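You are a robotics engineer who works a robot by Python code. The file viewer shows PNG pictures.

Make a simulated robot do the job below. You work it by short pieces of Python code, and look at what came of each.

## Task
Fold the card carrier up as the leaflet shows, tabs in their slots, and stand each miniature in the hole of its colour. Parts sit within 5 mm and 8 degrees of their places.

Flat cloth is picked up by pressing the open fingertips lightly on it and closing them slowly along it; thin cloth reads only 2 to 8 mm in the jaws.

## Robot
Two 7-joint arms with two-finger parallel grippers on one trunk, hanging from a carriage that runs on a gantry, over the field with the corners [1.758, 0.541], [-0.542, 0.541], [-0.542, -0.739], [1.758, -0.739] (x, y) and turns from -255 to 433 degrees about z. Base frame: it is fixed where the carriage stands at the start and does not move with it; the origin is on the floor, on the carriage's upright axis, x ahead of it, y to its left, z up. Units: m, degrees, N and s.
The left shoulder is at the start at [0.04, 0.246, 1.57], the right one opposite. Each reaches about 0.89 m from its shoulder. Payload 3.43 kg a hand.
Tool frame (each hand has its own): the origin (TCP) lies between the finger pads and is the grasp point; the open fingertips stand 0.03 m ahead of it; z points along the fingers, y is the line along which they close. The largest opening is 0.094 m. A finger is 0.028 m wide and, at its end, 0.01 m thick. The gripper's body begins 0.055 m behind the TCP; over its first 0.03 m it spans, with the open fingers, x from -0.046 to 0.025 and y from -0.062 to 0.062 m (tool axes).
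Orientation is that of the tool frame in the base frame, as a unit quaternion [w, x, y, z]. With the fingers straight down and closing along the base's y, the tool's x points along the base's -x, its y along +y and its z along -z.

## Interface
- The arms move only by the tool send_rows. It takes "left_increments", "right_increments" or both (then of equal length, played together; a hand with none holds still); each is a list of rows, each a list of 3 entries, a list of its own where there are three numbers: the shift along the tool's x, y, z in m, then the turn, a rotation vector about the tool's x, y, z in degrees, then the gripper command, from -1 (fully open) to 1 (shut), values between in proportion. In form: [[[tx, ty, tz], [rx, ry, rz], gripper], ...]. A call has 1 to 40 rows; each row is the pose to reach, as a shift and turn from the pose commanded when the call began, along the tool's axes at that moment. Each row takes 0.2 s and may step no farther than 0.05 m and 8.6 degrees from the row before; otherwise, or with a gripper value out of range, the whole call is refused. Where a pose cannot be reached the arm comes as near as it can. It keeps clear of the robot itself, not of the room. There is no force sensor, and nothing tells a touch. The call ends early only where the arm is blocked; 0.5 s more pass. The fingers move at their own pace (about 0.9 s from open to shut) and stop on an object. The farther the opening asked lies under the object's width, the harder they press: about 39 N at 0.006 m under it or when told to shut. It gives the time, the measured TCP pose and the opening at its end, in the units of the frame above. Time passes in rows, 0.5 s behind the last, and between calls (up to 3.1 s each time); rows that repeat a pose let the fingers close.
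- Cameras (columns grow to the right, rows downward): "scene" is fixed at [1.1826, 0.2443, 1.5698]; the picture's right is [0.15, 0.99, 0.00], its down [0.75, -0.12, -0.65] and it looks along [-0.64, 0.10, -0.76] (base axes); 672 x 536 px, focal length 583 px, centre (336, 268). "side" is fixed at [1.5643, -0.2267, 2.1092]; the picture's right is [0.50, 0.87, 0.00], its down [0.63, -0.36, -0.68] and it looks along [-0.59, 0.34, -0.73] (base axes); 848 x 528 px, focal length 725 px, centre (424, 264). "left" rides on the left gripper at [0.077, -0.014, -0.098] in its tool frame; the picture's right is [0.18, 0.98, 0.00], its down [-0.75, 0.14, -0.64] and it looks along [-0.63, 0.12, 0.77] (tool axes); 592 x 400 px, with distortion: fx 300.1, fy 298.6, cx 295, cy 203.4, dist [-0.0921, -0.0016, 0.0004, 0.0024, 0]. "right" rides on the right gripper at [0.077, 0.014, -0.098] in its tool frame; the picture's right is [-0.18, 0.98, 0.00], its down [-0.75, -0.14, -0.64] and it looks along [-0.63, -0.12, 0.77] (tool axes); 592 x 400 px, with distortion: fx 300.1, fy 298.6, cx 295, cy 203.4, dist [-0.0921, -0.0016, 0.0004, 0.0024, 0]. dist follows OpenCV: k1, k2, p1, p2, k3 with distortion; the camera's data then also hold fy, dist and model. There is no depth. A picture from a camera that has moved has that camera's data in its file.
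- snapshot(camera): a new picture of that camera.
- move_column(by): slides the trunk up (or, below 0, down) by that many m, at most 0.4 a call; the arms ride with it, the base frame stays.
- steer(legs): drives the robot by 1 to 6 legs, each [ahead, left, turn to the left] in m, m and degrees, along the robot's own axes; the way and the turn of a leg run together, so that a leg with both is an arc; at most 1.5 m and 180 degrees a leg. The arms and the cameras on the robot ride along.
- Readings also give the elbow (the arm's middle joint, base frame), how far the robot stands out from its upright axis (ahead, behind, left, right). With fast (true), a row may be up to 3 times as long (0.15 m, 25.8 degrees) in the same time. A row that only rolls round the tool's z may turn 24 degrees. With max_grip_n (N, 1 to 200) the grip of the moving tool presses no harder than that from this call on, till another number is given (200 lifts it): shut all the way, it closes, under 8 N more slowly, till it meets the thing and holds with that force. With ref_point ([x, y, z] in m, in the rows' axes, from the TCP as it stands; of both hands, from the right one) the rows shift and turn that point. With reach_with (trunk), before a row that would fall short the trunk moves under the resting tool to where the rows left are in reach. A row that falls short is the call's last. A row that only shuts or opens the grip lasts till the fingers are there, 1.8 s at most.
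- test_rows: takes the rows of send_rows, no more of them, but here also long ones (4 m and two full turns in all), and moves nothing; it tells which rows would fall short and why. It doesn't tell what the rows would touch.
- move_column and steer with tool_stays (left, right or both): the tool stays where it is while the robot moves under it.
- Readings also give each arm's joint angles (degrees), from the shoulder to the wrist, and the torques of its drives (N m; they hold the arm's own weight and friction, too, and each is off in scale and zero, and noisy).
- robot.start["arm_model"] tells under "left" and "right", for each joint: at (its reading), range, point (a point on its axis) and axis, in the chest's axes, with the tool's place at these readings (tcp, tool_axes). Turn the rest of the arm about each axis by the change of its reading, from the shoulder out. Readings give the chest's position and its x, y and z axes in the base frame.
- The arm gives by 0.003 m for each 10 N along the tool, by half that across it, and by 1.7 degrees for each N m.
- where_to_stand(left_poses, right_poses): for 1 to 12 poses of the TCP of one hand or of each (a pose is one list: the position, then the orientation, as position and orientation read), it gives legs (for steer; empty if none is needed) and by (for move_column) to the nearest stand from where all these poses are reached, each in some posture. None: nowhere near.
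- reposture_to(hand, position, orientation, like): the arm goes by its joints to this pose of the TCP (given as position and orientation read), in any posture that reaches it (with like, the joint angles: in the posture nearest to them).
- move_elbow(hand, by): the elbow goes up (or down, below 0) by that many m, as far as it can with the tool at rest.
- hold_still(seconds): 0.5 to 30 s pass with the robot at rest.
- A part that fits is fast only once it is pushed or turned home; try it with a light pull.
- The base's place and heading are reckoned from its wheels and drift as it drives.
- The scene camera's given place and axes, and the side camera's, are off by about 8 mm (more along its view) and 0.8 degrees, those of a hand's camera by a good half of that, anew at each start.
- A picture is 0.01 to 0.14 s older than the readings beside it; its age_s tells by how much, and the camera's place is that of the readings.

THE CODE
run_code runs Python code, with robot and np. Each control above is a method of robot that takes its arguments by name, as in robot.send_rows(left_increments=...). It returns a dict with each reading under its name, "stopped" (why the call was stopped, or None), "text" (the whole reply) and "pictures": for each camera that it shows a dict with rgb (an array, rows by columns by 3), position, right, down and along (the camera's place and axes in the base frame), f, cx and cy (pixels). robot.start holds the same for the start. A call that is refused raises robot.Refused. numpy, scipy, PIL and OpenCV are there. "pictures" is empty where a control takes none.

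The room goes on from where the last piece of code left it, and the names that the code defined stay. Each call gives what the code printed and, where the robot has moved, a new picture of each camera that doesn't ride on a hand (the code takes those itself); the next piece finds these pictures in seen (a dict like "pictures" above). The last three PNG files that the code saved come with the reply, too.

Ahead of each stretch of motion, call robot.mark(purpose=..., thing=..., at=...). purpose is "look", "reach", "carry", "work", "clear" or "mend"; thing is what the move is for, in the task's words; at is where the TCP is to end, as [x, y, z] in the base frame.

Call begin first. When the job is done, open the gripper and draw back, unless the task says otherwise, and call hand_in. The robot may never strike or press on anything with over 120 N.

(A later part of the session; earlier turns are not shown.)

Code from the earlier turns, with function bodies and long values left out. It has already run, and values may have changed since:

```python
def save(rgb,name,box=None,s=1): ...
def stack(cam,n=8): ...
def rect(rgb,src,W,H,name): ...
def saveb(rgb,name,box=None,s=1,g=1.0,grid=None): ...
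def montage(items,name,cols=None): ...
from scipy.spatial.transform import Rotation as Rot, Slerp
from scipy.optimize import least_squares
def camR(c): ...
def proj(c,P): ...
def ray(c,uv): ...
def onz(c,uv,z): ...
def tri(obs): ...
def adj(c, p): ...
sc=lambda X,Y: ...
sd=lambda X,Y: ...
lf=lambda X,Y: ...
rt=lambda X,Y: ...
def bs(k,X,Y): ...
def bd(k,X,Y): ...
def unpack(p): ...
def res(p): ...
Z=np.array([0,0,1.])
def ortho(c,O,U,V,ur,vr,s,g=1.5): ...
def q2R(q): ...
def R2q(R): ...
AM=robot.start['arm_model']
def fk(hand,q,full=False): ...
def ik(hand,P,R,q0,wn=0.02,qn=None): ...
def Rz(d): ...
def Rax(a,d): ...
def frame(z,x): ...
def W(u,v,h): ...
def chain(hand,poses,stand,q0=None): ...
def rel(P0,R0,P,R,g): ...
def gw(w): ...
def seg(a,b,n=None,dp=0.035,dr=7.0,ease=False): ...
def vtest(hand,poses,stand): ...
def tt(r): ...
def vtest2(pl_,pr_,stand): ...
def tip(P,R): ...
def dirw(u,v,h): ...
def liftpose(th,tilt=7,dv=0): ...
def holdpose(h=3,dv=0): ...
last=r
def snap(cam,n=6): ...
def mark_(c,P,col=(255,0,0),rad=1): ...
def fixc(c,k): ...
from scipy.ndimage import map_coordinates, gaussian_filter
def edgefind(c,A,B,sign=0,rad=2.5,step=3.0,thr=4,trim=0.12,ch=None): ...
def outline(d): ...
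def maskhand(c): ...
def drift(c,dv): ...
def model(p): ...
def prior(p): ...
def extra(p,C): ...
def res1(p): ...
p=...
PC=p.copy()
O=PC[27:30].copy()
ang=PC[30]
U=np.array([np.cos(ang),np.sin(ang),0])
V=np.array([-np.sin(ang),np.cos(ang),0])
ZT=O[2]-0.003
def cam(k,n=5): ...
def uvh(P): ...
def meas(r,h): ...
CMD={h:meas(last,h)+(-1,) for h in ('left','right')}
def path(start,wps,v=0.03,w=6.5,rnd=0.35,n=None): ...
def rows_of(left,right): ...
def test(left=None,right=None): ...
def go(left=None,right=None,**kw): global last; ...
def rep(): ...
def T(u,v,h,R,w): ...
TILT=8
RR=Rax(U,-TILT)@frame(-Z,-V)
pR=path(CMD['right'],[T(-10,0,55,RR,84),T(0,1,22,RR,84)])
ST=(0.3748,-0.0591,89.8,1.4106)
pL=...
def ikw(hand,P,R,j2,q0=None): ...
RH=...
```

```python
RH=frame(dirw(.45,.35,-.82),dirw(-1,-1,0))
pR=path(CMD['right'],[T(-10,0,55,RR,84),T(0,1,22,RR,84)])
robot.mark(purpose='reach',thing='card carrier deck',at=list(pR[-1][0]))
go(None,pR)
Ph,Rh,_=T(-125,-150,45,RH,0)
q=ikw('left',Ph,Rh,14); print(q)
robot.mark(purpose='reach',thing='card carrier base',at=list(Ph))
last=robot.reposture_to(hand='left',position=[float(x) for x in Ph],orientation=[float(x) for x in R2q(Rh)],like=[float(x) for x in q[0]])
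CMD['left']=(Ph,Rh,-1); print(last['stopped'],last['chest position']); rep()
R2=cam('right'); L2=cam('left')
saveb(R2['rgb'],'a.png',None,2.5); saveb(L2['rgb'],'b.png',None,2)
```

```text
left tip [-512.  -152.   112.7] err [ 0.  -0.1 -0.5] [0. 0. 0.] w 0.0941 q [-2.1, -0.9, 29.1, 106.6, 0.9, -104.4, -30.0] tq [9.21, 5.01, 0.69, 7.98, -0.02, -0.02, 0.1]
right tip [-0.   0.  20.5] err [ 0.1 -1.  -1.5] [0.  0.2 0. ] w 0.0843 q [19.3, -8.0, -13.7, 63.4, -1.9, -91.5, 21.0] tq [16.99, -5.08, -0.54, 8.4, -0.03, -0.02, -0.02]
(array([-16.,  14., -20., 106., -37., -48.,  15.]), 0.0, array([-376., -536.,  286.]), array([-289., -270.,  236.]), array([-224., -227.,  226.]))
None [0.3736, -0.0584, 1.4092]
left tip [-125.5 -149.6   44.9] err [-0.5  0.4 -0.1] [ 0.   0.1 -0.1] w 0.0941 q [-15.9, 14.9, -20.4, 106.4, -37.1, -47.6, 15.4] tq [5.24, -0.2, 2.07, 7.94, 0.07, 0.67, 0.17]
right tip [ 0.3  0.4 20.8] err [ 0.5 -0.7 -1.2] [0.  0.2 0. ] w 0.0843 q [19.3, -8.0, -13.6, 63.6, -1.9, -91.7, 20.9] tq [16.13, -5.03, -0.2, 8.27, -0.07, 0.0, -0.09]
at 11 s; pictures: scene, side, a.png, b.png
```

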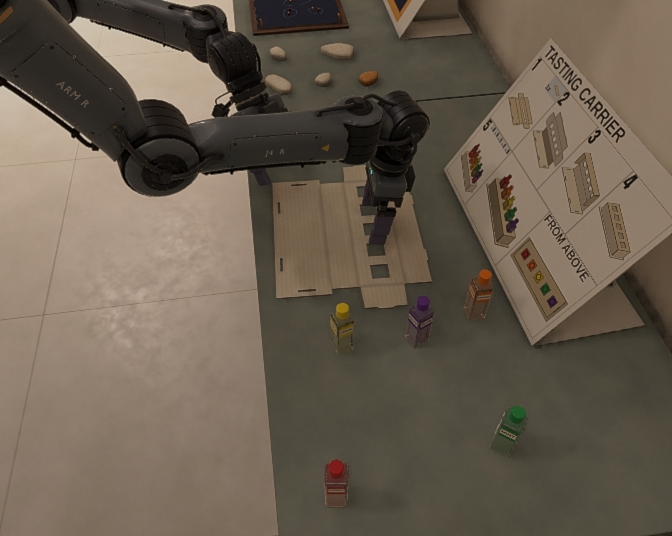

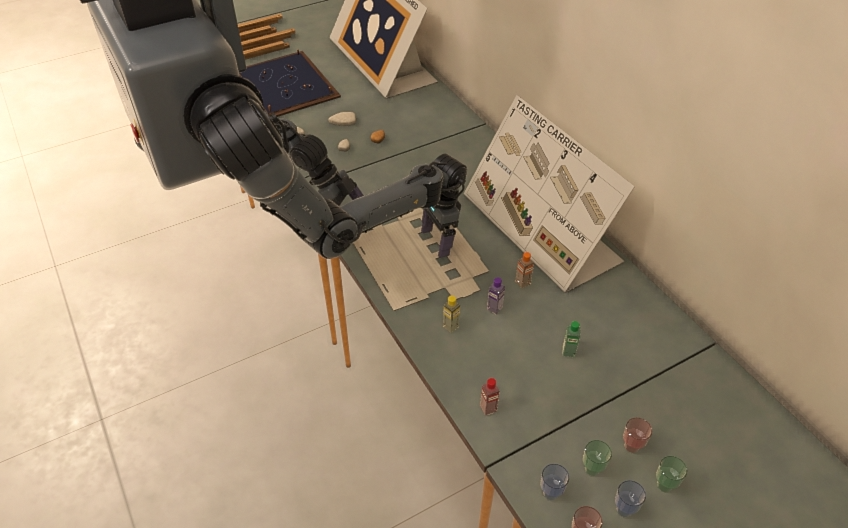

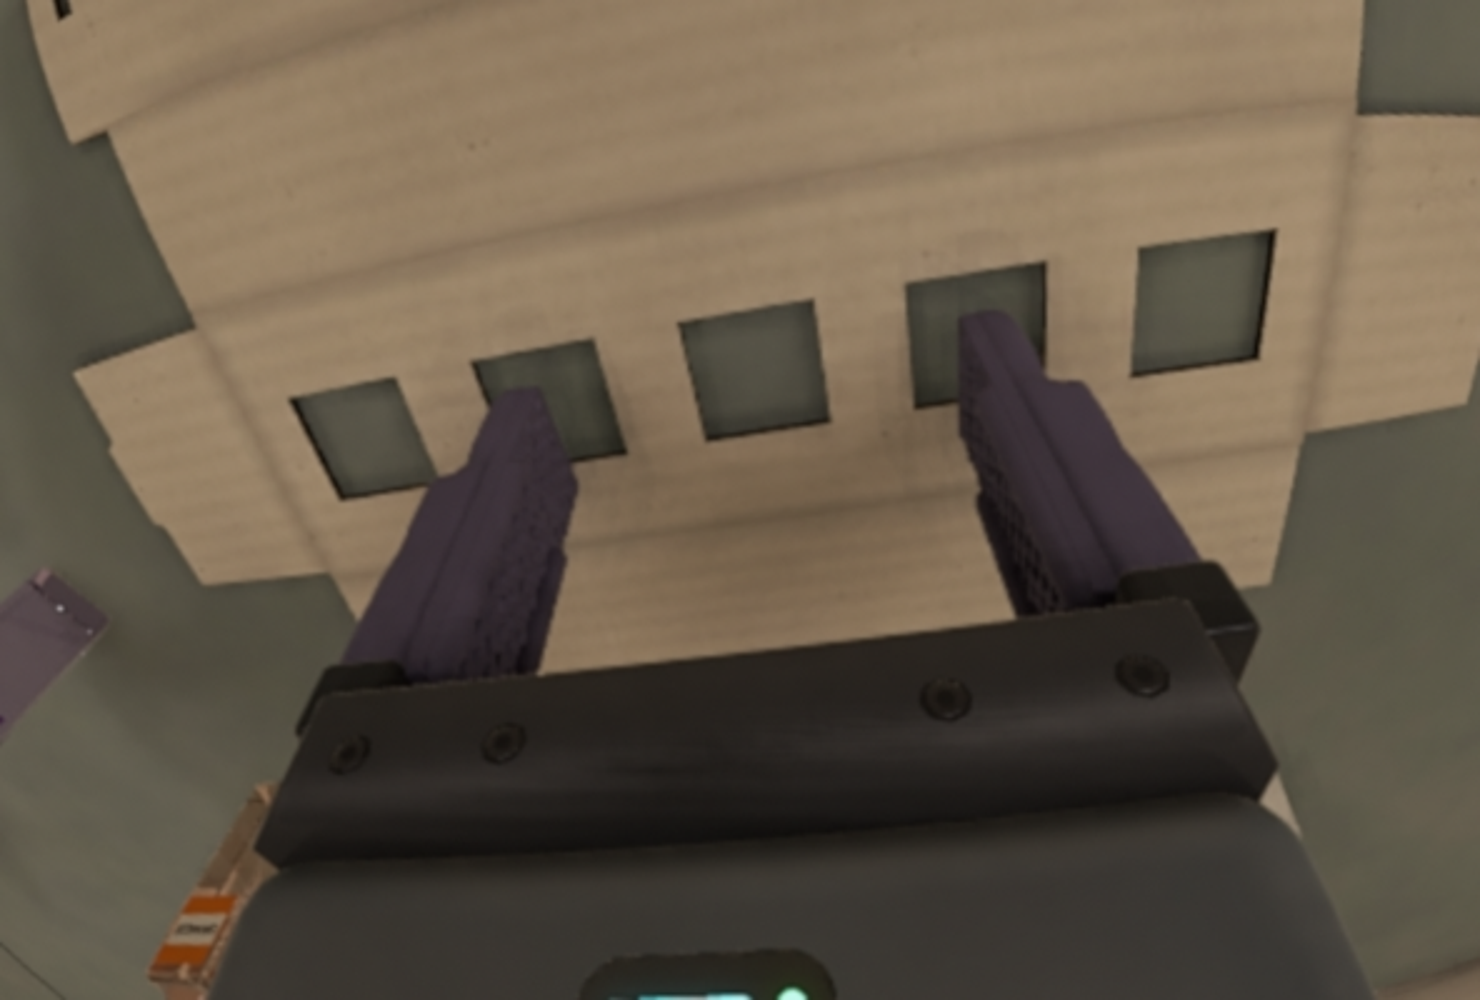

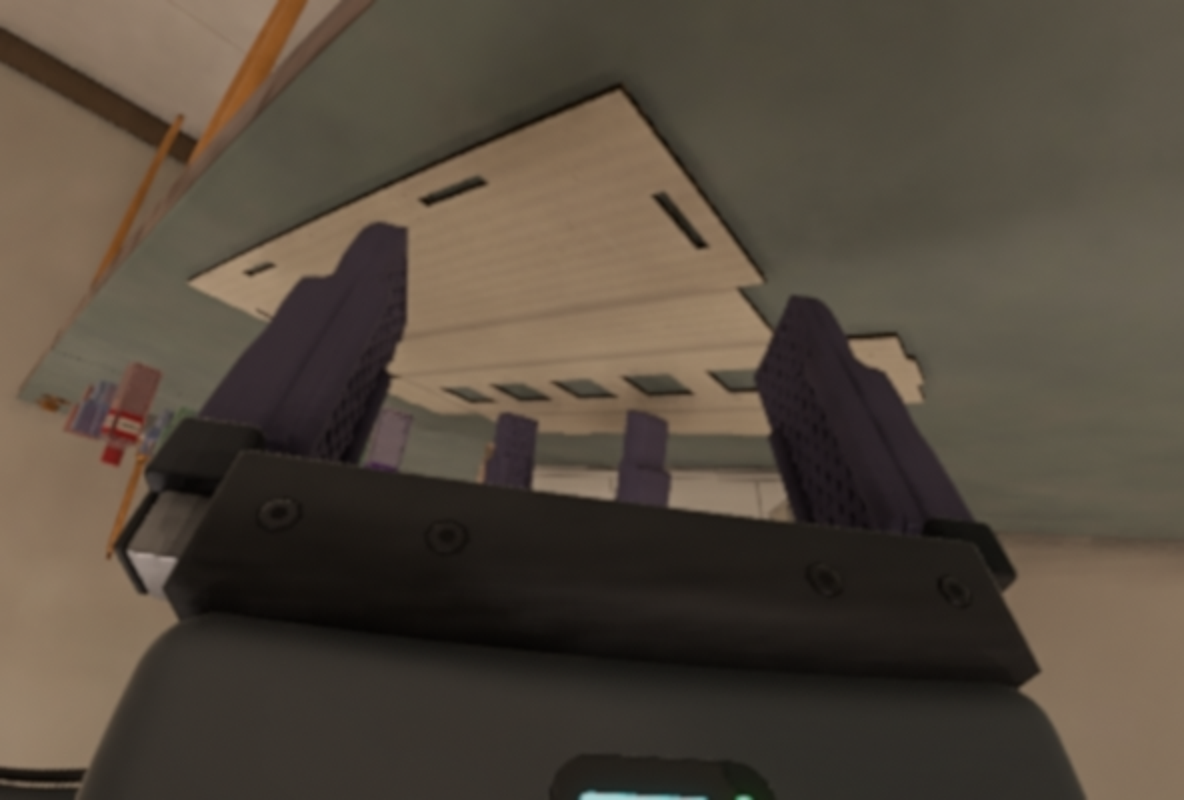

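```python
S2=cam('scene',3); D2=cam('side',3); st2=last
montage([(mark_(S2,[R2['position'],L2['position']]),(190,40,440,260),4,1.8),(mark_(D2,[R2['position'],L2['position']]),(330,130,480,280),4,1.5)],'a.png',2)
DIM=PC[31:40]*1000
def fitflat(views,o0,a0,freez=True):
    x=np.r_[o0,a0]
    def Eof(x): 
        Rm=Rz(np.degrees(x[3])); return np.array([[x[:3]+Rm@np.r_[a,0]/1000 for a in e] for e in outline(DIM)])
    for it in range(3):
        E=Eof(x); obs=[]
        for c in views:
            for j,(A,B) in enumerate(E):
                e=edgefind(c,A,B,sign=1,rad=4 if it==0 else 2)
                if e: obs.append((c,j,np.array([t[0] for t in e]),np.array([t[1] for t in e]),np.array([t[2] for t in e])))
        def r(x):
            E=Eof(x); return np.concatenate([(((proj(c,E[j][0]+np.outer(s,E[j][1]-E[j][0]))-q)*nn).sum(1)+0.1)/0.5 for c,j,s,q,nn in obs])
        g=least_squares(r,x,x_scale=.001,loss='soft_l1'); x=g.x
    print(len(g.fun),round(g.cost,1),'centre',uvh(x[:3]),'yaw',np.degrees(x[3]-ang).round(2)); return x
x2=fitflat([R2],O,ang); fitflat([L2],O,ang)
P,R=meas(last,'right')
for a in [(14,-42,30),(-14,-42,30),(14,42,30),(-14,42,30)]: print(a,uvh(P+R@np.array(a)/1000),proj(R2,P+R@np.array(a)/1000)*2.5)
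print('hole side thickness')
saveb(R2['rgb'],'b.png',(340,70,530,190),7,1.5)
```

```text
386 16.4 centre [-0.8  0.1  3.4] yaw -0.04
190 18.0 centre [1.2 0.8 5.4] yaw -0.18
(14, -42, 30) [ 42.4 -13.5  22.6] [[538.6917357  382.64812926]]
(-14, -42, 30) [42.3 14.2 18.7] [[581.20694607 486.9372879 ]]
(14, 42, 30) [-41.6 -13.5  22.9] [[952.48614744 312.75859734]]
(-14, 42, 30) [-41.7  14.2  19. ] [[954.69887048 431.22325324]]
hole side thickness
at 11 s; pictures: a.png, b.png
```

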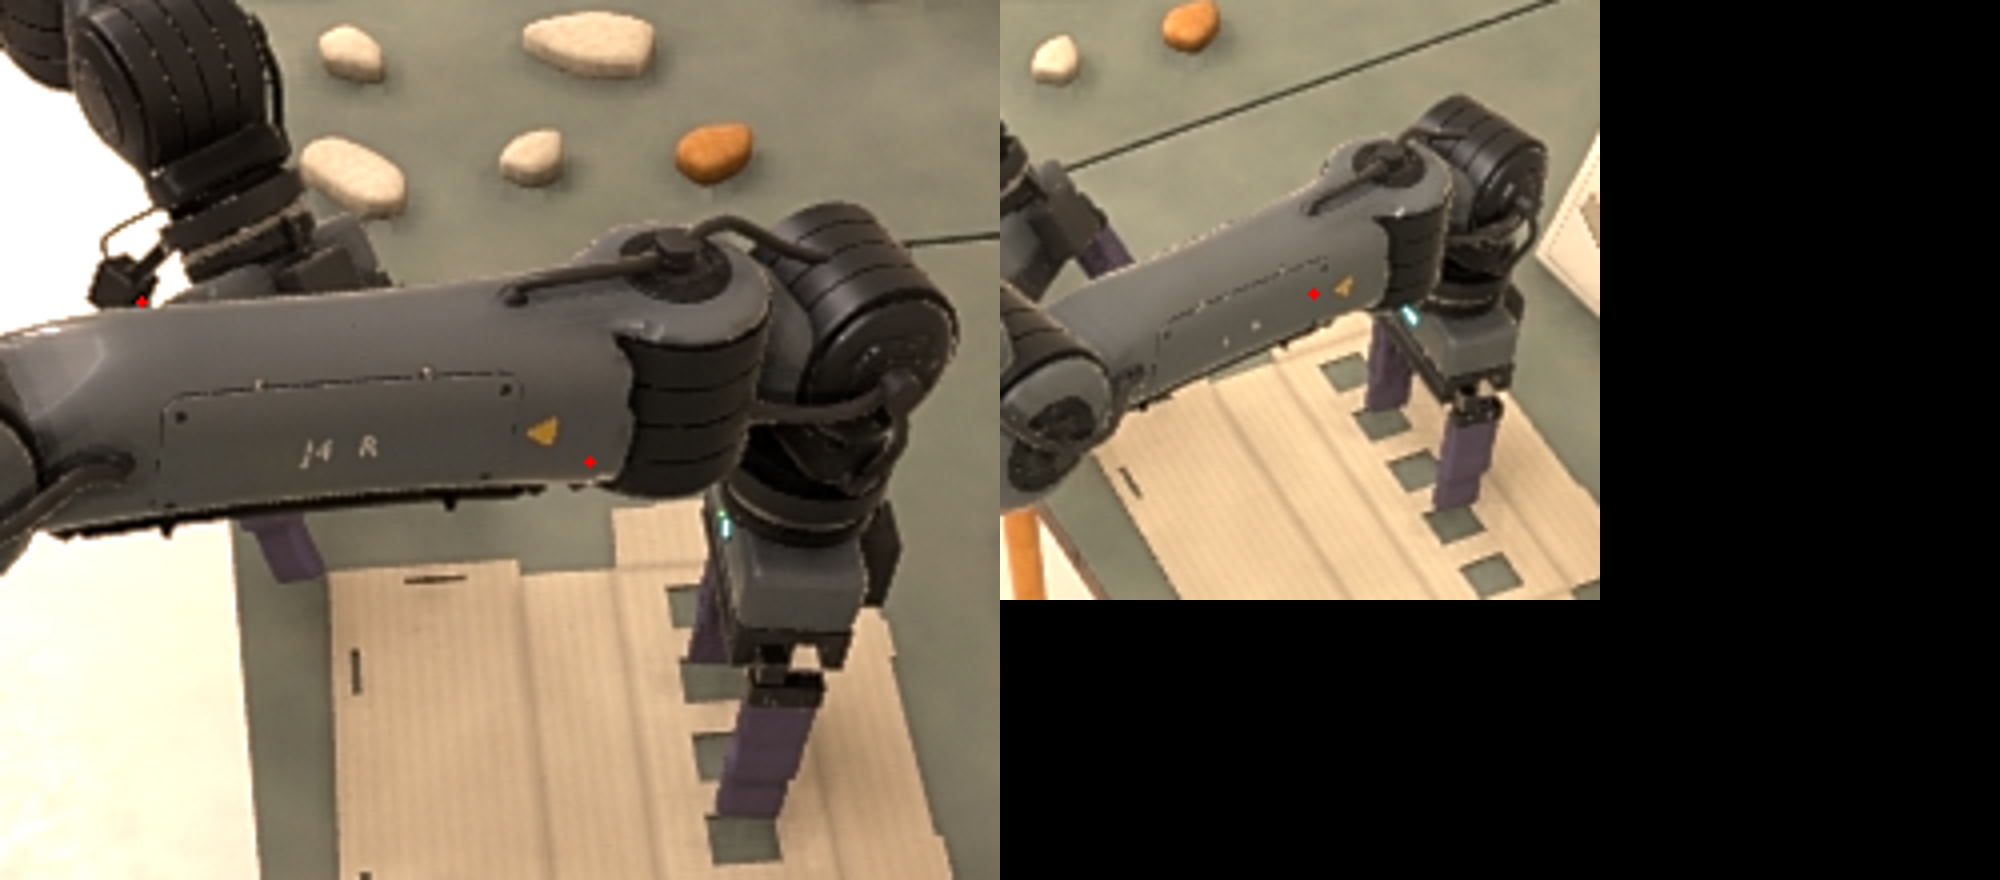

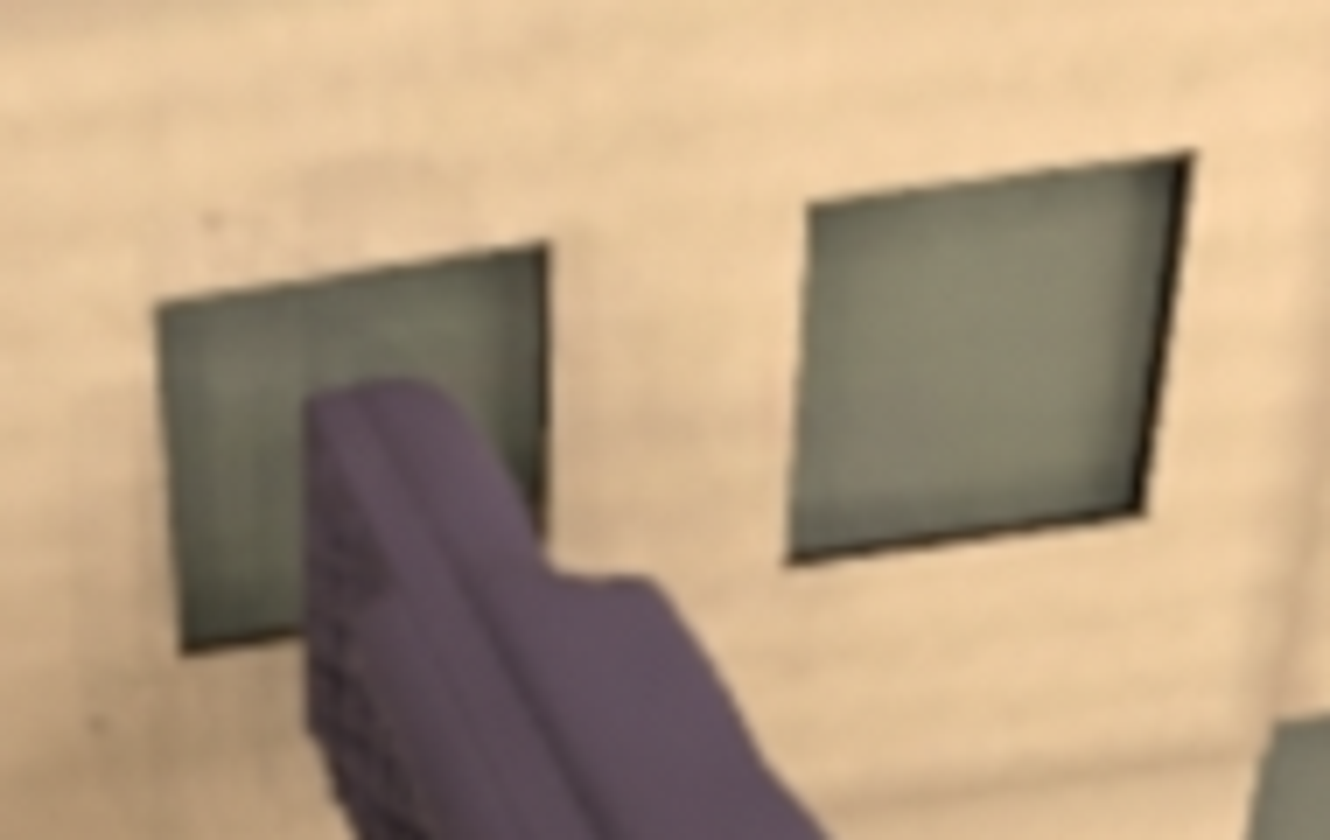

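```python
xl=fitflat([L2],O,ang)
def profile(c,A,B,dirv,rng):
    ds=np.arange(*rng); out=[]
    g=np.asarray(c['rgb'],float)[...,0]
    for d in ds:
        q=proj(c,A+np.outer(np.linspace(.15,.85,40),B-A)+dirv*d/1000)-.5
        out.append(map_coordinates(g,[q[:,1],q[:,0]],order=3).mean())
    return list(zip(ds.round(2).tolist(),np.round(out).astype(int).tolist()))
def loc_(x,u,v): return x[:3]+Rz(np.degrees(x[3]))@np.array([u,v,0])/1000
print(profile(R2,loc_(x2,-115.1,-15),loc_(x2,-115.1,15),Z,(-5,2,.25)))
print(profile(R2,loc_(x2,115.1,-15),loc_(x2,115.1,15),Z,(-5,2,.25)))
print(profile(L2,loc_(xl,-141,-177),loc_(xl,-60,-177),Z,(-5,2,.25)))
print(profile(L2,loc_(xl,-141,-177),loc_(xl,-141,-90),Z,(-5,2,.25)))
saveb(L2['rgb'],'a.png',(200,30,480,230),5,1.5)
for uv in [(259,290),(252,190),(272,470)]: print(uvh(onz(S2,uv,ZT)))
print(profile(S2,W(0,-215,0),W(100,-210,0),V,(-10,10,1)))
```

```text
190 18.0 centre [1.2 0.8 5.4] yaw -0.18
[(-5.0, 67), (-4.75, 66), (-4.5, 66), (-4.25, 65), (-4.0, 64), (-3.75, 63), (-3.5, 61), (-3.25, 58), (-3.0, 54), (-2.75, 48), (-2.5, 42), (-2.25, 36), (-2.0, 31), (-1.75, 28), (-1.5, 28), (-1.25, 33), (-1.0, 43), (-0.75, 55), (-0.5, 71), (-0.25, 87), (0.0, 104), (0.25, 119), (0.5, 132), (0.75, 143), (1.0, 151), (1.25, 156), (1.5, 159), (1.75, 160)]
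[(-5.0, 71), (-4.75, 71), (-4.5, 70), (-4.25, 69), (-4.0, 67), (-3.75, 65), (-3.5, 63), (-3.25, 59), (-3.0, 55), (-2.75, 49), (-2.5, 44), (-2.25, 38), (-2.0, 34), (-1.75, 33), (-1.5, 35), (-1.25, 42), (-1.0, 51), (-0.75, 64), (-0.5, 78), (-0.25, 92), (0.0, 107), (0.25, 120), (0.5, 131), (0.75, 140), (1.0, 147), (1.25, 152), (1.5, 155), (1.75, 157)]
[(-5.0, 58), (-4.75, 58), (-4.5, 57), (-4.25, 57), (-4.0, 56), (-3.75, 55), (-3.5, 53), (-3.25, 51), (-3.0, 48), (-2.75, 44), (-2.5, 40), (-2.25, 36), (-2.0, 33), (-1.75, 31), (-1.5, 32), (-1.25, 36), (-1.0, 42), (-0.75, 51), (-0.5, 62), (-0.25, 73), (0.0, 84), (0.25, 94), (0.5, 104), (0.75, 111), (1.0, 118), (1.25, 122), (1.5, 125), (1.75, 127)]
[(-5.0, 66), (-4.75, 66), (-4.5, 65), (-4.25, 65), (-4.0, 64), (-3.75, 63), (-3.5, 61), (-3.25, 59), (-3.0, 56), (-2.75, 53), (-2.5, 49), (-2.25, 46), (-2.0, 43), (-1.75, 41), (-1.5, 41), (-1.25, 43), (-1.0, 49), (-0.75, 56), (-0.5, 66), (-0.25, 76), (0.0, 87), (0.25, 97), (0.5, 107), (0.75, 115), (1.0, 122), (1.25, 128), (1.5, 133), (1.75, 136)]
[ 118.9 -205.6    0. ]
[-127.5 -216.8    0. ]
[ 424.5 -191.2    0. ]
[(-10, 155), (-9, 155), (-8, 155), (-7, 154), (-6, 154), (-5, 154), (-4, 154), (-3, 154), (-2, 158), (-1, 157), (0, 133), (1, 94), (2, 71), (3, 69), (4, 71), (5, 71), (6, 71), (7, 71), (8, 71), (9, 71)]
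at 11 s; pictures: a.png
```

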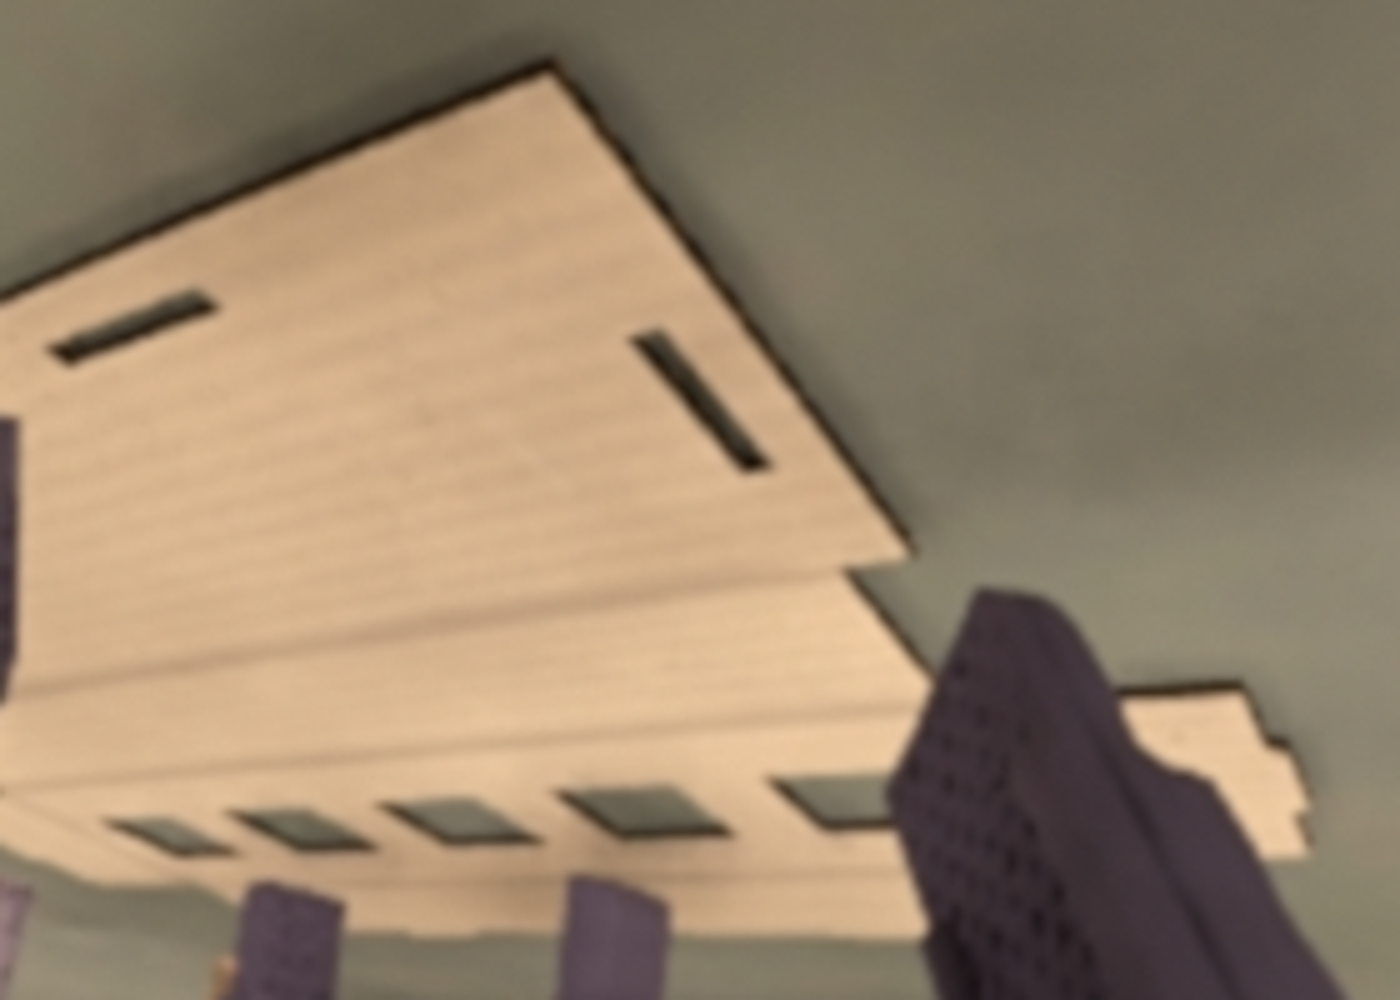

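```python
O=x2[:3].copy(); ang=x2[3]; U=np.array([np.cos(ang),np.sin(ang),0]); V=np.array([-np.sin(ang),np.cos(ang),0]); TH=2.5; ZT=O[2]-TH/1000
def resync(h,extra=None):
    P,R=meas(last,h); CMD[h]=(P if extra is None else extra,CMD[h][1],CMD[h][2])
resync('right')
TILT=5; RR=Rax(U,-TILT)@frame(-Z,-V)
pR=path(CMD['right'],[T(0,-0.6,7,RR,81)],v=0.008)+seg(T(0,-0.6,7,RR,81),T(0,-0.6,0,RR,80),3)
robot.mark(purpose='reach',thing='card carrier deck',at=list(pR[-1][0]))
go(None,pR)
R3=cam('right'); L3=cam('left')
saveb(R3['rgb'],'a.png',(150,70,450,230),5,1.4); saveb(L3['rgb'],'b.png',(200,150,400,260),7,1.5)
```

```text
left tip [-124.6 -149.6   44. ] err [-0.5  0.5 -0.2] [ 0.1 -0.   0. ] w 0.0941 q [-15.8, 14.9, -20.3, 106.3, -37.3, -47.5, 15.5] tq [4.74, 0.35, 1.72, 7.97, 0.2, 0.68, 0.06]
right tip [-1.5 -1.3  2.2] err [-1.5 -0.7  2.2] [-0.  0. -0.] w 0.0806 q [17.9, -7.1, -15.8, 63.2, -1.3, -87.0, 21.9] tq [14.68, -4.69, -0.44, 7.13, 0.1, 0.57, 0.11]
at 13 s; pictures: scene, side, a.png, b.png
```

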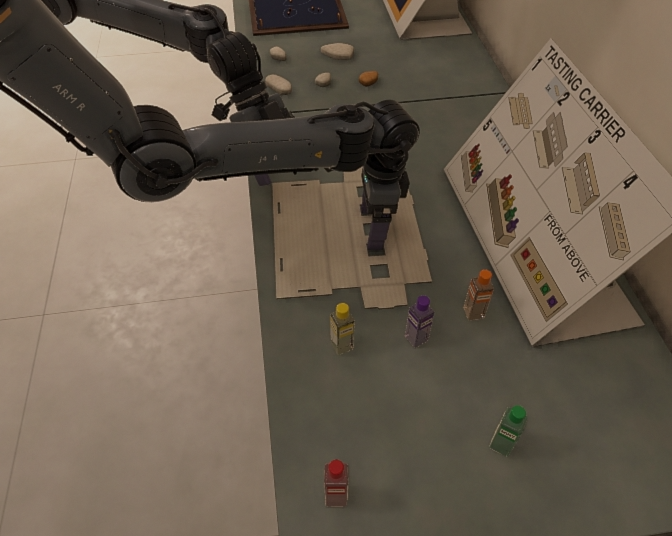

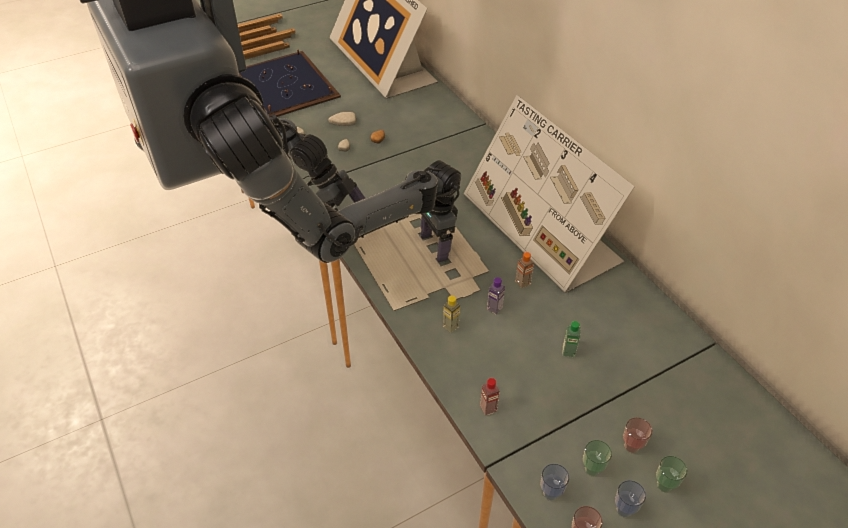

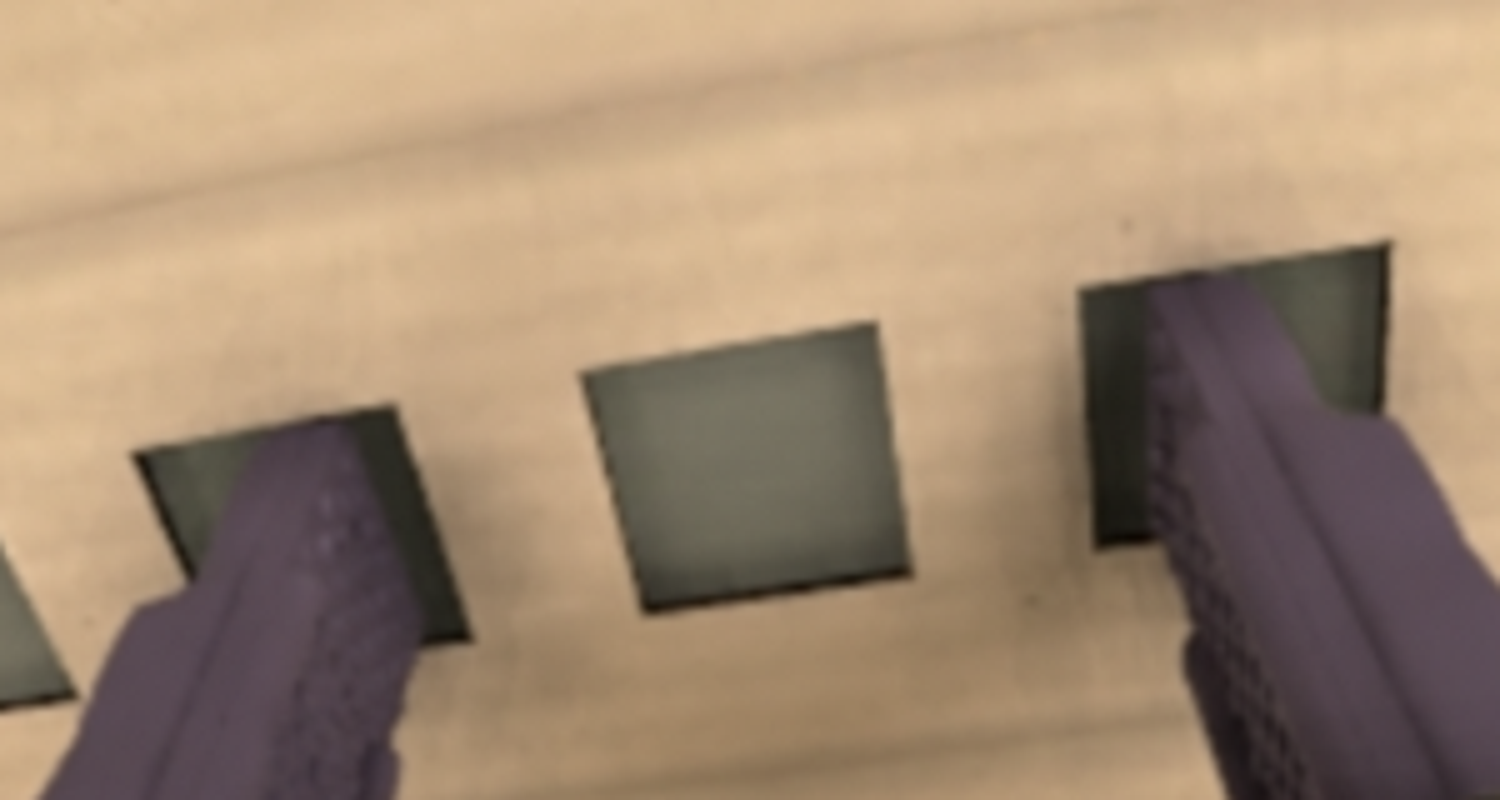

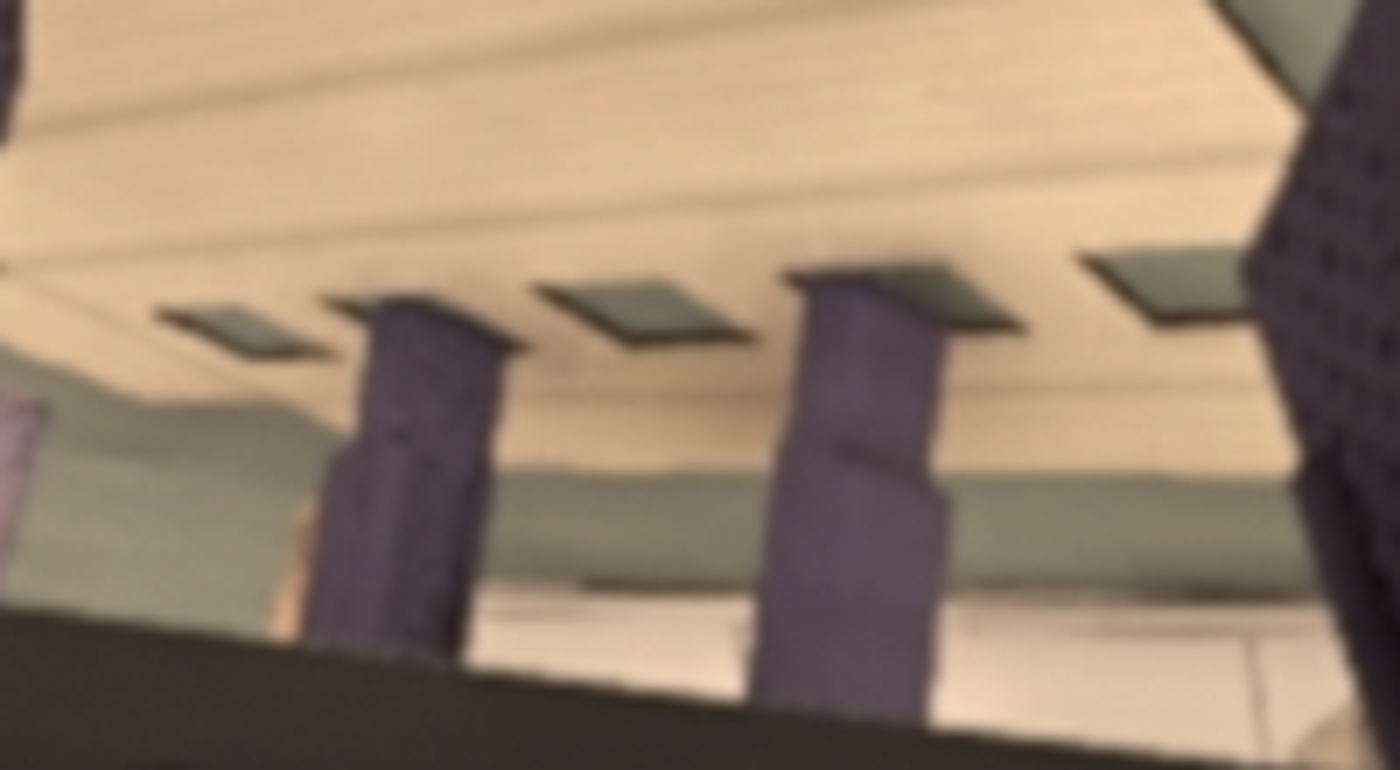

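```python
x3=fitflat([R3],O,ang)
P,R=meas(last,'right'); w=last['right_width']*500
for a in [(14,-w,30),(-14,-w,30),(14,w,30),(-14,w,30)]:
    Q=P+R@np.array(a)/1000; print(np.round(a),'rel card top',(uvh(Q)-uvh(x3[:3])).round(1),((proj(R3,Q)-[150,70])*5).round())
print(last['text'])
```

```text
360 23.9 centre [0.7 0.5 2.5] yaw -0.04
[ 14. -40.  30.] rel card top [ 38.1 -15.8   1. ] [[360. 407.]]
[-14. -40.  30.] rel card top [38.1 12.1 -1.5] [[443. 617.]]
[14. 40. 30.] rel card top [-42.5 -15.8   1. ] [[1158.  274.]]
[-14.  40.  30.] rel card top [-42.5  12.1  -1.5] [[1162.  511.]]
t: 12.8
left_position: [0.3167, 0.2798, 0.8673]
left_orientation: [0.292, -0.35, 0.888, 0.067]
left_width: 0.0941
left_joint angles: [-15.8, 14.9, -20.3, 106.3, -37.3, -47.5, 15.5]
left_joint torques: [4.74, 0.35, 1.72, 7.97, 0.2, 0.68, 0.06]
left_elbow: [0.0525, -0.0786, 1.0825]
right_position: [0.4631, 0.4325, 0.8308]
right_orientation: [-0.032, -0.684, 0.728, -0.03]
right_width: 0.0806
right_joint angles: [17.9, -7.1, -15.8, 63.2, -1.3, -87.0, 21.9]
right_joint torques: [14.68, -4.69, -0.44, 7.13, 0.1, 0.57, 0.11]
right_elbow: [0.5723, 0.1084, 1.1035]
right joints allow a turn about the tool's z of: [70.0, -340.0]
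trunk travel left (down, up): [-0.563, 0.218]
robot x, y, heading: [0.3762, -0.0589, 89.8]
stands out: [0.56, 0.094, 0.392, 0.31]
chest position: [0.3737, -0.0585, 1.4094]
chest axes: [[0.0038, 1.0, -0.0001], [-1.0, 0.0038, -0.0001], [-0.0001, 0.0001, 1.0]]
at 13 s; pictures: none, as the robot has not moved
```

```python
a=CMD['right']; b=T(0.8,0.9,0,RR,60)
robot.mark(purpose='reach',thing='card carrier deck',at=list(b[0]))
go(None,[(b[0],b[1],gw(77))]+[b]*5,max_grip_n=22)
R3=cam('right'); x3=fitflat([R3],O,ang)
P,R=meas(last,'right'); w=last['right_width']*500
for a in [(14,-w,30),(-14,-w,30),(14,w,30),(-14,w,30)]:
    Q=P+R@np.array(a)/1000; print(np.round(a),'rel card top',(uvh(Q)-uvh(x3[:3])).round(1))
saveb(R3['rgb'],'a.png',(150,70,450,230),5,1.4)
```

```text
left tip [-124.3 -149.6   43.7] err [-0.2  0.6 -0.5] [ 0.1 -0.   0. ] w 0.0941 q [-15.8, 14.9, -20.3, 106.3, -37.2, -47.5, 15.4] tq [4.7, 0.12, 1.86, 8.21, 0.09, 0.57, 0.13]
right tip [-0.2  0.8  3.1] err [-1.   0.   3.1] [-0.1  0.1 -0. ] w 0.0681 q [18.3, -7.2, -15.6, 62.6, -1.3, -86.9, 21.7] tq [14.82, -3.93, 0.08, 6.52, 0.11, 1.01, -0.04]
361 16.8 centre [0.2 0.1 3.1] yaw -0.0
[ 14. -34.  30.] rel card top [ 33.6 -13.3   1.2]
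[-14. -34.  30.] rel card top [33.6 14.6 -1.3]
[14. 34. 30.] rel card top [-34.5 -13.2   1.3]
[-14.  34.  30.] rel card top [-34.5  14.7  -1.2]
at 15 s; pictures: scene, side, a.png
```

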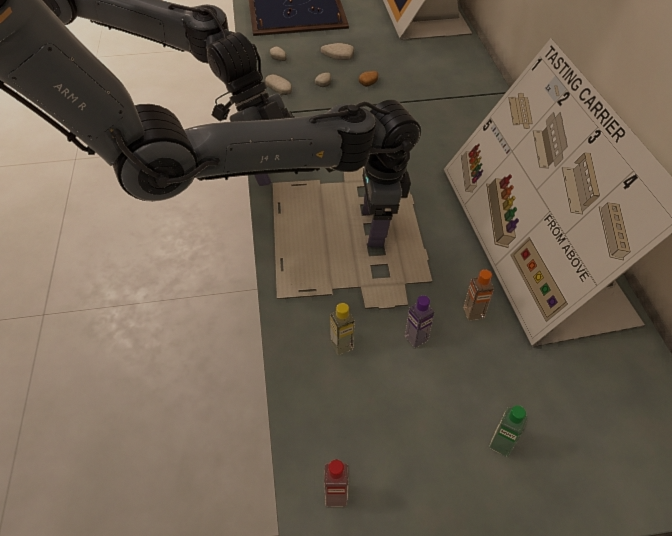

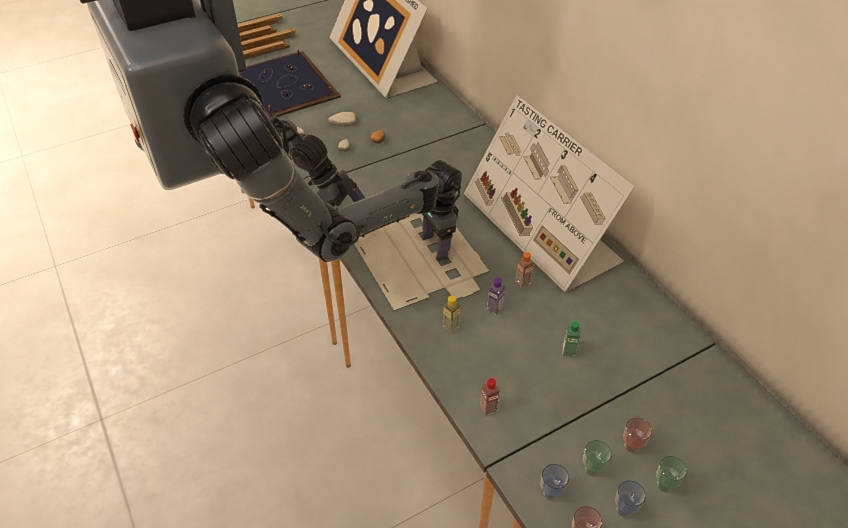

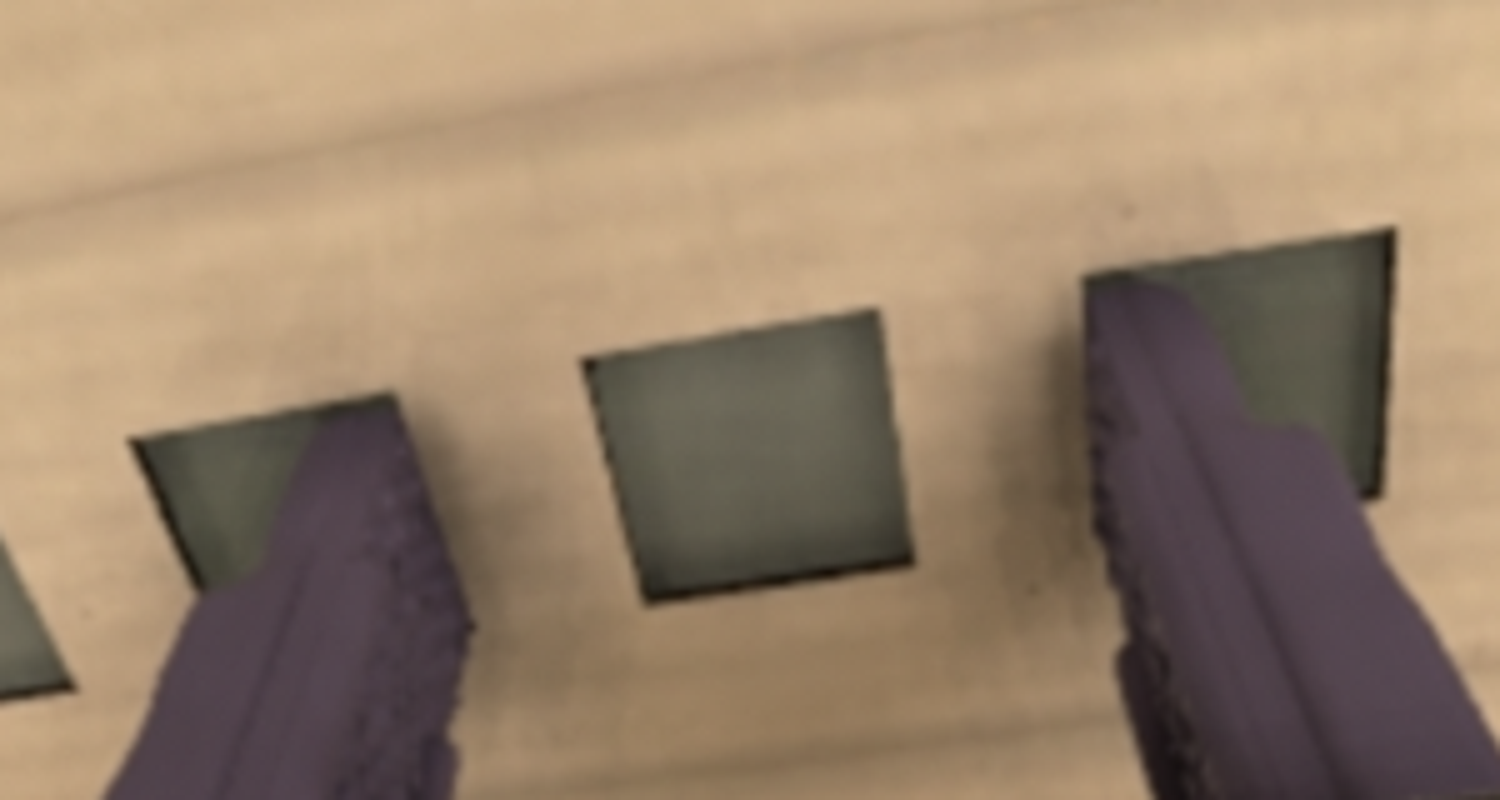

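```python
from scipy.spatial import cKDTree
def boxpts(lo,hi,st=4):
    g=[np.linspace(a,b,max(2,int(np.ceil((b-a)/st))+1)) for a,b in zip(lo,hi)]
    P=np.stack(np.meshgrid(*g,indexing='ij'),-1).reshape(-1,3)
    m=((P==np.array(lo))|(P==np.array(hi))).any(1); return P[m]
_hc={}
def handpts(h,g):
    w=round((1-g)/2*94.1/2)
    if (h,w) not in _hc:
        cy=14 if h=='right' else -14; F=[]
        for s in (1,-1):
            for lo,hi in [((-14,w,10),(14,w+10,30)),((-15,w,-55),(15,w+15,10))]:
                F.append(boxpts(lo,hi,2)*[1,s,1])
        B=[boxpts((-25,-54,-118),(25,54,-55)),boxpts((-46,-18,-112),(-25,18,-60)),boxpts((72,cy-15,-126),(106,cy+15,-88)),boxpts((25,-15,-140),(80,15,-118)),boxpts((-15,-w-16,-68),(15,w+16,-50))]
        a=np.linspace(0,2*np.pi,40); B.append(np.array([(40*np.cos(t),40*np.sin(t),z) for t in a for z in range(-230,-117,6)]))
        _hc[h,w]=(np.vstack(F)/1000,np.vstack(B)/1000)
    return _hc[h,w]
def handw(h,q):
    F,B=handpts(h,q[2]); return q[0]+F@q[1].T,q[0]+B@q[1].T
V1,V2,V3,UF=-85.3,-40.,40.,130.
def panels(c,base=(0,0,0,0)):
    """maps flat (u,v,n) in mm, n above the mid-plane, to the base frame; c: crease angles c1,c2,c3,left flap,right flap"""
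    Rb=np.c_[U,V,Z]@Rz(base[3]); tb=W(base[0],base[1]-125,base[2]+TH/2)+Rb@np.array([0,.125,0])
    if len(base)>4:
        Rn=Rb@Rax([1,0,0],base[4]); pv=np.array([0,-.177,0]); tb=tb+Rb@pv-Rn@pv; Rb=Rn
    def hinge(Rt,pt,ax,a):
        R,t=Rt; Ri=Rax(ax,a); pt=np.array(pt)/1000; return R@Ri,t+R@(pt-Ri@pt)
    F={'base':(Rb,tb)}
    F['back']=hinge(F['base'],(0,V1,0),(1,0,0),c[0]); F['deck']=hinge(F['back'],(0,V2,0),(1,0,0),c[1])
    F['front']=hinge(F['deck'],(0,V3,0),(1,0,0),c[2])
    F['fl']=hinge(F['deck'],(-UF,0,0),(0,1,0),c[3]); F['fr']=hinge(F['deck'],(UF,0,0),(0,-1,0),c[4])
    return F
def on(F,k,P): R,t=F[k]; return t+(np.array(P,float)/1000)@R.T
RECT={'base':(-141,141,-177,V1),'back':(-130,130,V1,V2),'deck':(-130,130,V2,V3),'front':(-130,130,V3,86),'fl':(-176,-130,-37,37),'fr':(130,176,-37,37)}
def pdist(F,k,pts):
    R,t=F[k]; q=(pts-t)@R*1000; u0,u1,v0,v1=RECT[k]
    d=np.c_[np.maximum(u0-q[:,0],q[:,0]-u1),np.maximum(v0-q[:,1],q[:,1]-v1),np.abs(q[:,2])-TH/2]
    return round(float((np.linalg.norm(np.maximum(d,0),axis=1)+np.minimum(d.max(1),0)).min()),1)
def clear(h,q,F,other=None):
    f_,b_=handw(h,q); o={k:(pdist(F,k,f_),pdist(F,k,b_)) for k in RECT}
    o={k:v for k,v in o.items() if min(v)<25}
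    al=np.vstack([f_,b_]); m=al[:,1]>0.212; o['table']=round(float((al[m,2].min()-ZT)*1000),1) if m.any() else None
    if other: o['hand']=round(float(cKDTree(np.vstack(handw(*other))).query(al[::3])[0].min()*1000),1)
    return o
DV=-12
def arcR(th,dv=DV,hh=2.2):
    c1=W(0,V1+dv,hh); Rr=Rax(U,th); P,R,g=T(0.3,0.9+dv,3.2,RR,60); return (c1+Rr@(P-c1),Rr@R,g)
for z,x,tp in [((.45,.35,-.82),(-1,-1,0),(-105,-132)),((.4,.45,-.8),(-1,-1,0),(-105,-132)),((.35,.5,-.79),(-.6,-1,0),(-105,-130))]:
    RH=frame(dirw(*z),dirw(*x)); qL=T(tp[0],tp[1]+DV,10,RH,0); f_,b_=handw('left',qL); print(z,'low',uvh(f_[f_[:,2].argmin()]))
    for th in (0,60,90,110): 
        F=panels((th,0,0,0,0),(0,DV,0,0)); print('  ',th,clear('left',qL,F,('right',arcR(th))),clear('right',arcR(th),F)['table'])
```

```text
(0.45, 0.35, -0.82) low [-119.7 -145.6    1.2]
   0 {'base': (-1.2, 64.9), 'table': 1.2, 'hand': 97.1} 2.0
   60 {'base': (-1.2, 64.9), 'table': 1.2, 'hand': 54.2} 58.2
   90 {'base': (-1.2, 64.9), 'fl': (38.0, 21.8), 'table': 1.2, 'hand': 41.5} 70.9
   110 {'base': (-1.2, 64.9), 'back': (19.5, 56.2), 'deck': (19.7, 0.2), 'front': (37.1, 3.5), 'fl': (20.9, -1.2), 'table': 1.2, 'hand': 45.6} -51.1
(0.4, 0.45, -0.8) low [-106.1 -158.7    1.2]
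   0 {'base': (-1.2, 61.7), 'table': 1.2, 'hand': 100.2} 2.0
   60 {'base': (-1.2, 61.7), 'table': 1.2, 'hand': 50.4} 58.2
   90 {'base': (-1.2, 61.7), 'table': 1.2, 'hand': 35.7} 70.9
   110 {'base': (-1.2, 61.7), 'back': (21.7, 61.9), 'deck': (21.7, 7.8), 'front': (39.6, 8.7), 'fl': (25.6, -1.1), 'table': 1.2, 'hand': 37.3} -51.1
(0.35, 0.5, -0.79) low [-118.9 -146.6    0.9]
   0 {'base': (-1.2, 60.6), 'table': 0.9, 'hand': 96.8} 2.0
   60 {'base': (-1.2, 60.6), 'table': 0.9, 'hand': 46.4} 58.2
   90 {'base': (-1.2, 60.6), 'table': 0.9, 'hand': 28.2} 70.9
   110 {'base': (-1.2, 60.6), 'back': (21.0, 63.4), 'deck': (21.9, 8.9), 'front': (43.1, 11.3), 'fl': (24.6, 7.7), 'table': 0.9, 'hand': 33.0} -51.1
at 15 s; pictures: none, as the robot has not moved
```

```python
DV=-16
RH=frame(dirw(.35,.5,-.79),dirw(-.6,-1,0))
pR=seg(CMD['right'],T(0.3,0.9,3.4,RR,60),1)+seg(T(0.3,0.9,3.4,RR,60),arcR(0,DV),4,ease=True)
pL=path(CMD['left'],[T(-112,-135+DV,30,RH,30),T(-105,-128+DV,18,RH,0)],n=7)+seg(T(-105,-128+DV,18,RH,0),T(-105,-128+DV,7.5,RH,0),3)
print(test(pL,pR))
robot.mark(purpose='reach',thing='card carrier base',at=list(pL[-1][0]))
if go(pL,pR):
    R4=cam('right'); x4=fitflat([R4],O+V*DV/1000,ang)
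    print(test(None,[arcR(t,DV) for t in range(5,111,5)]))
```

```text
every row is in reach
left tip [-104.6 -144.    12.6] err [0.3 0.  5.1] [ 0.  -0.1  0.1] w 0.0001 q [-19.3, 11.4, -29.6, 101.3, -5.6, -41.3, 3.4] tq [0.96, 0.2, 1.1, 3.5, 0.1, -0.19, 0.12]
right tip [ -1.9 -13.6   4. ] err [-2.2  1.4  0.8] [ 0.1 -0.1  0.1] w 0.0681 q [15.4, -6.6, -16.6, 66.7, -1.1, -88.0, 22.1] tq [14.79, -5.24, -0.13, 8.57, -0.33, -0.19, -0.19]
361 38.0 centre [ -0.1 -14.4   2.4] yaw 0.17
every row is in reach
at 17 s; pictures: scene, side
```

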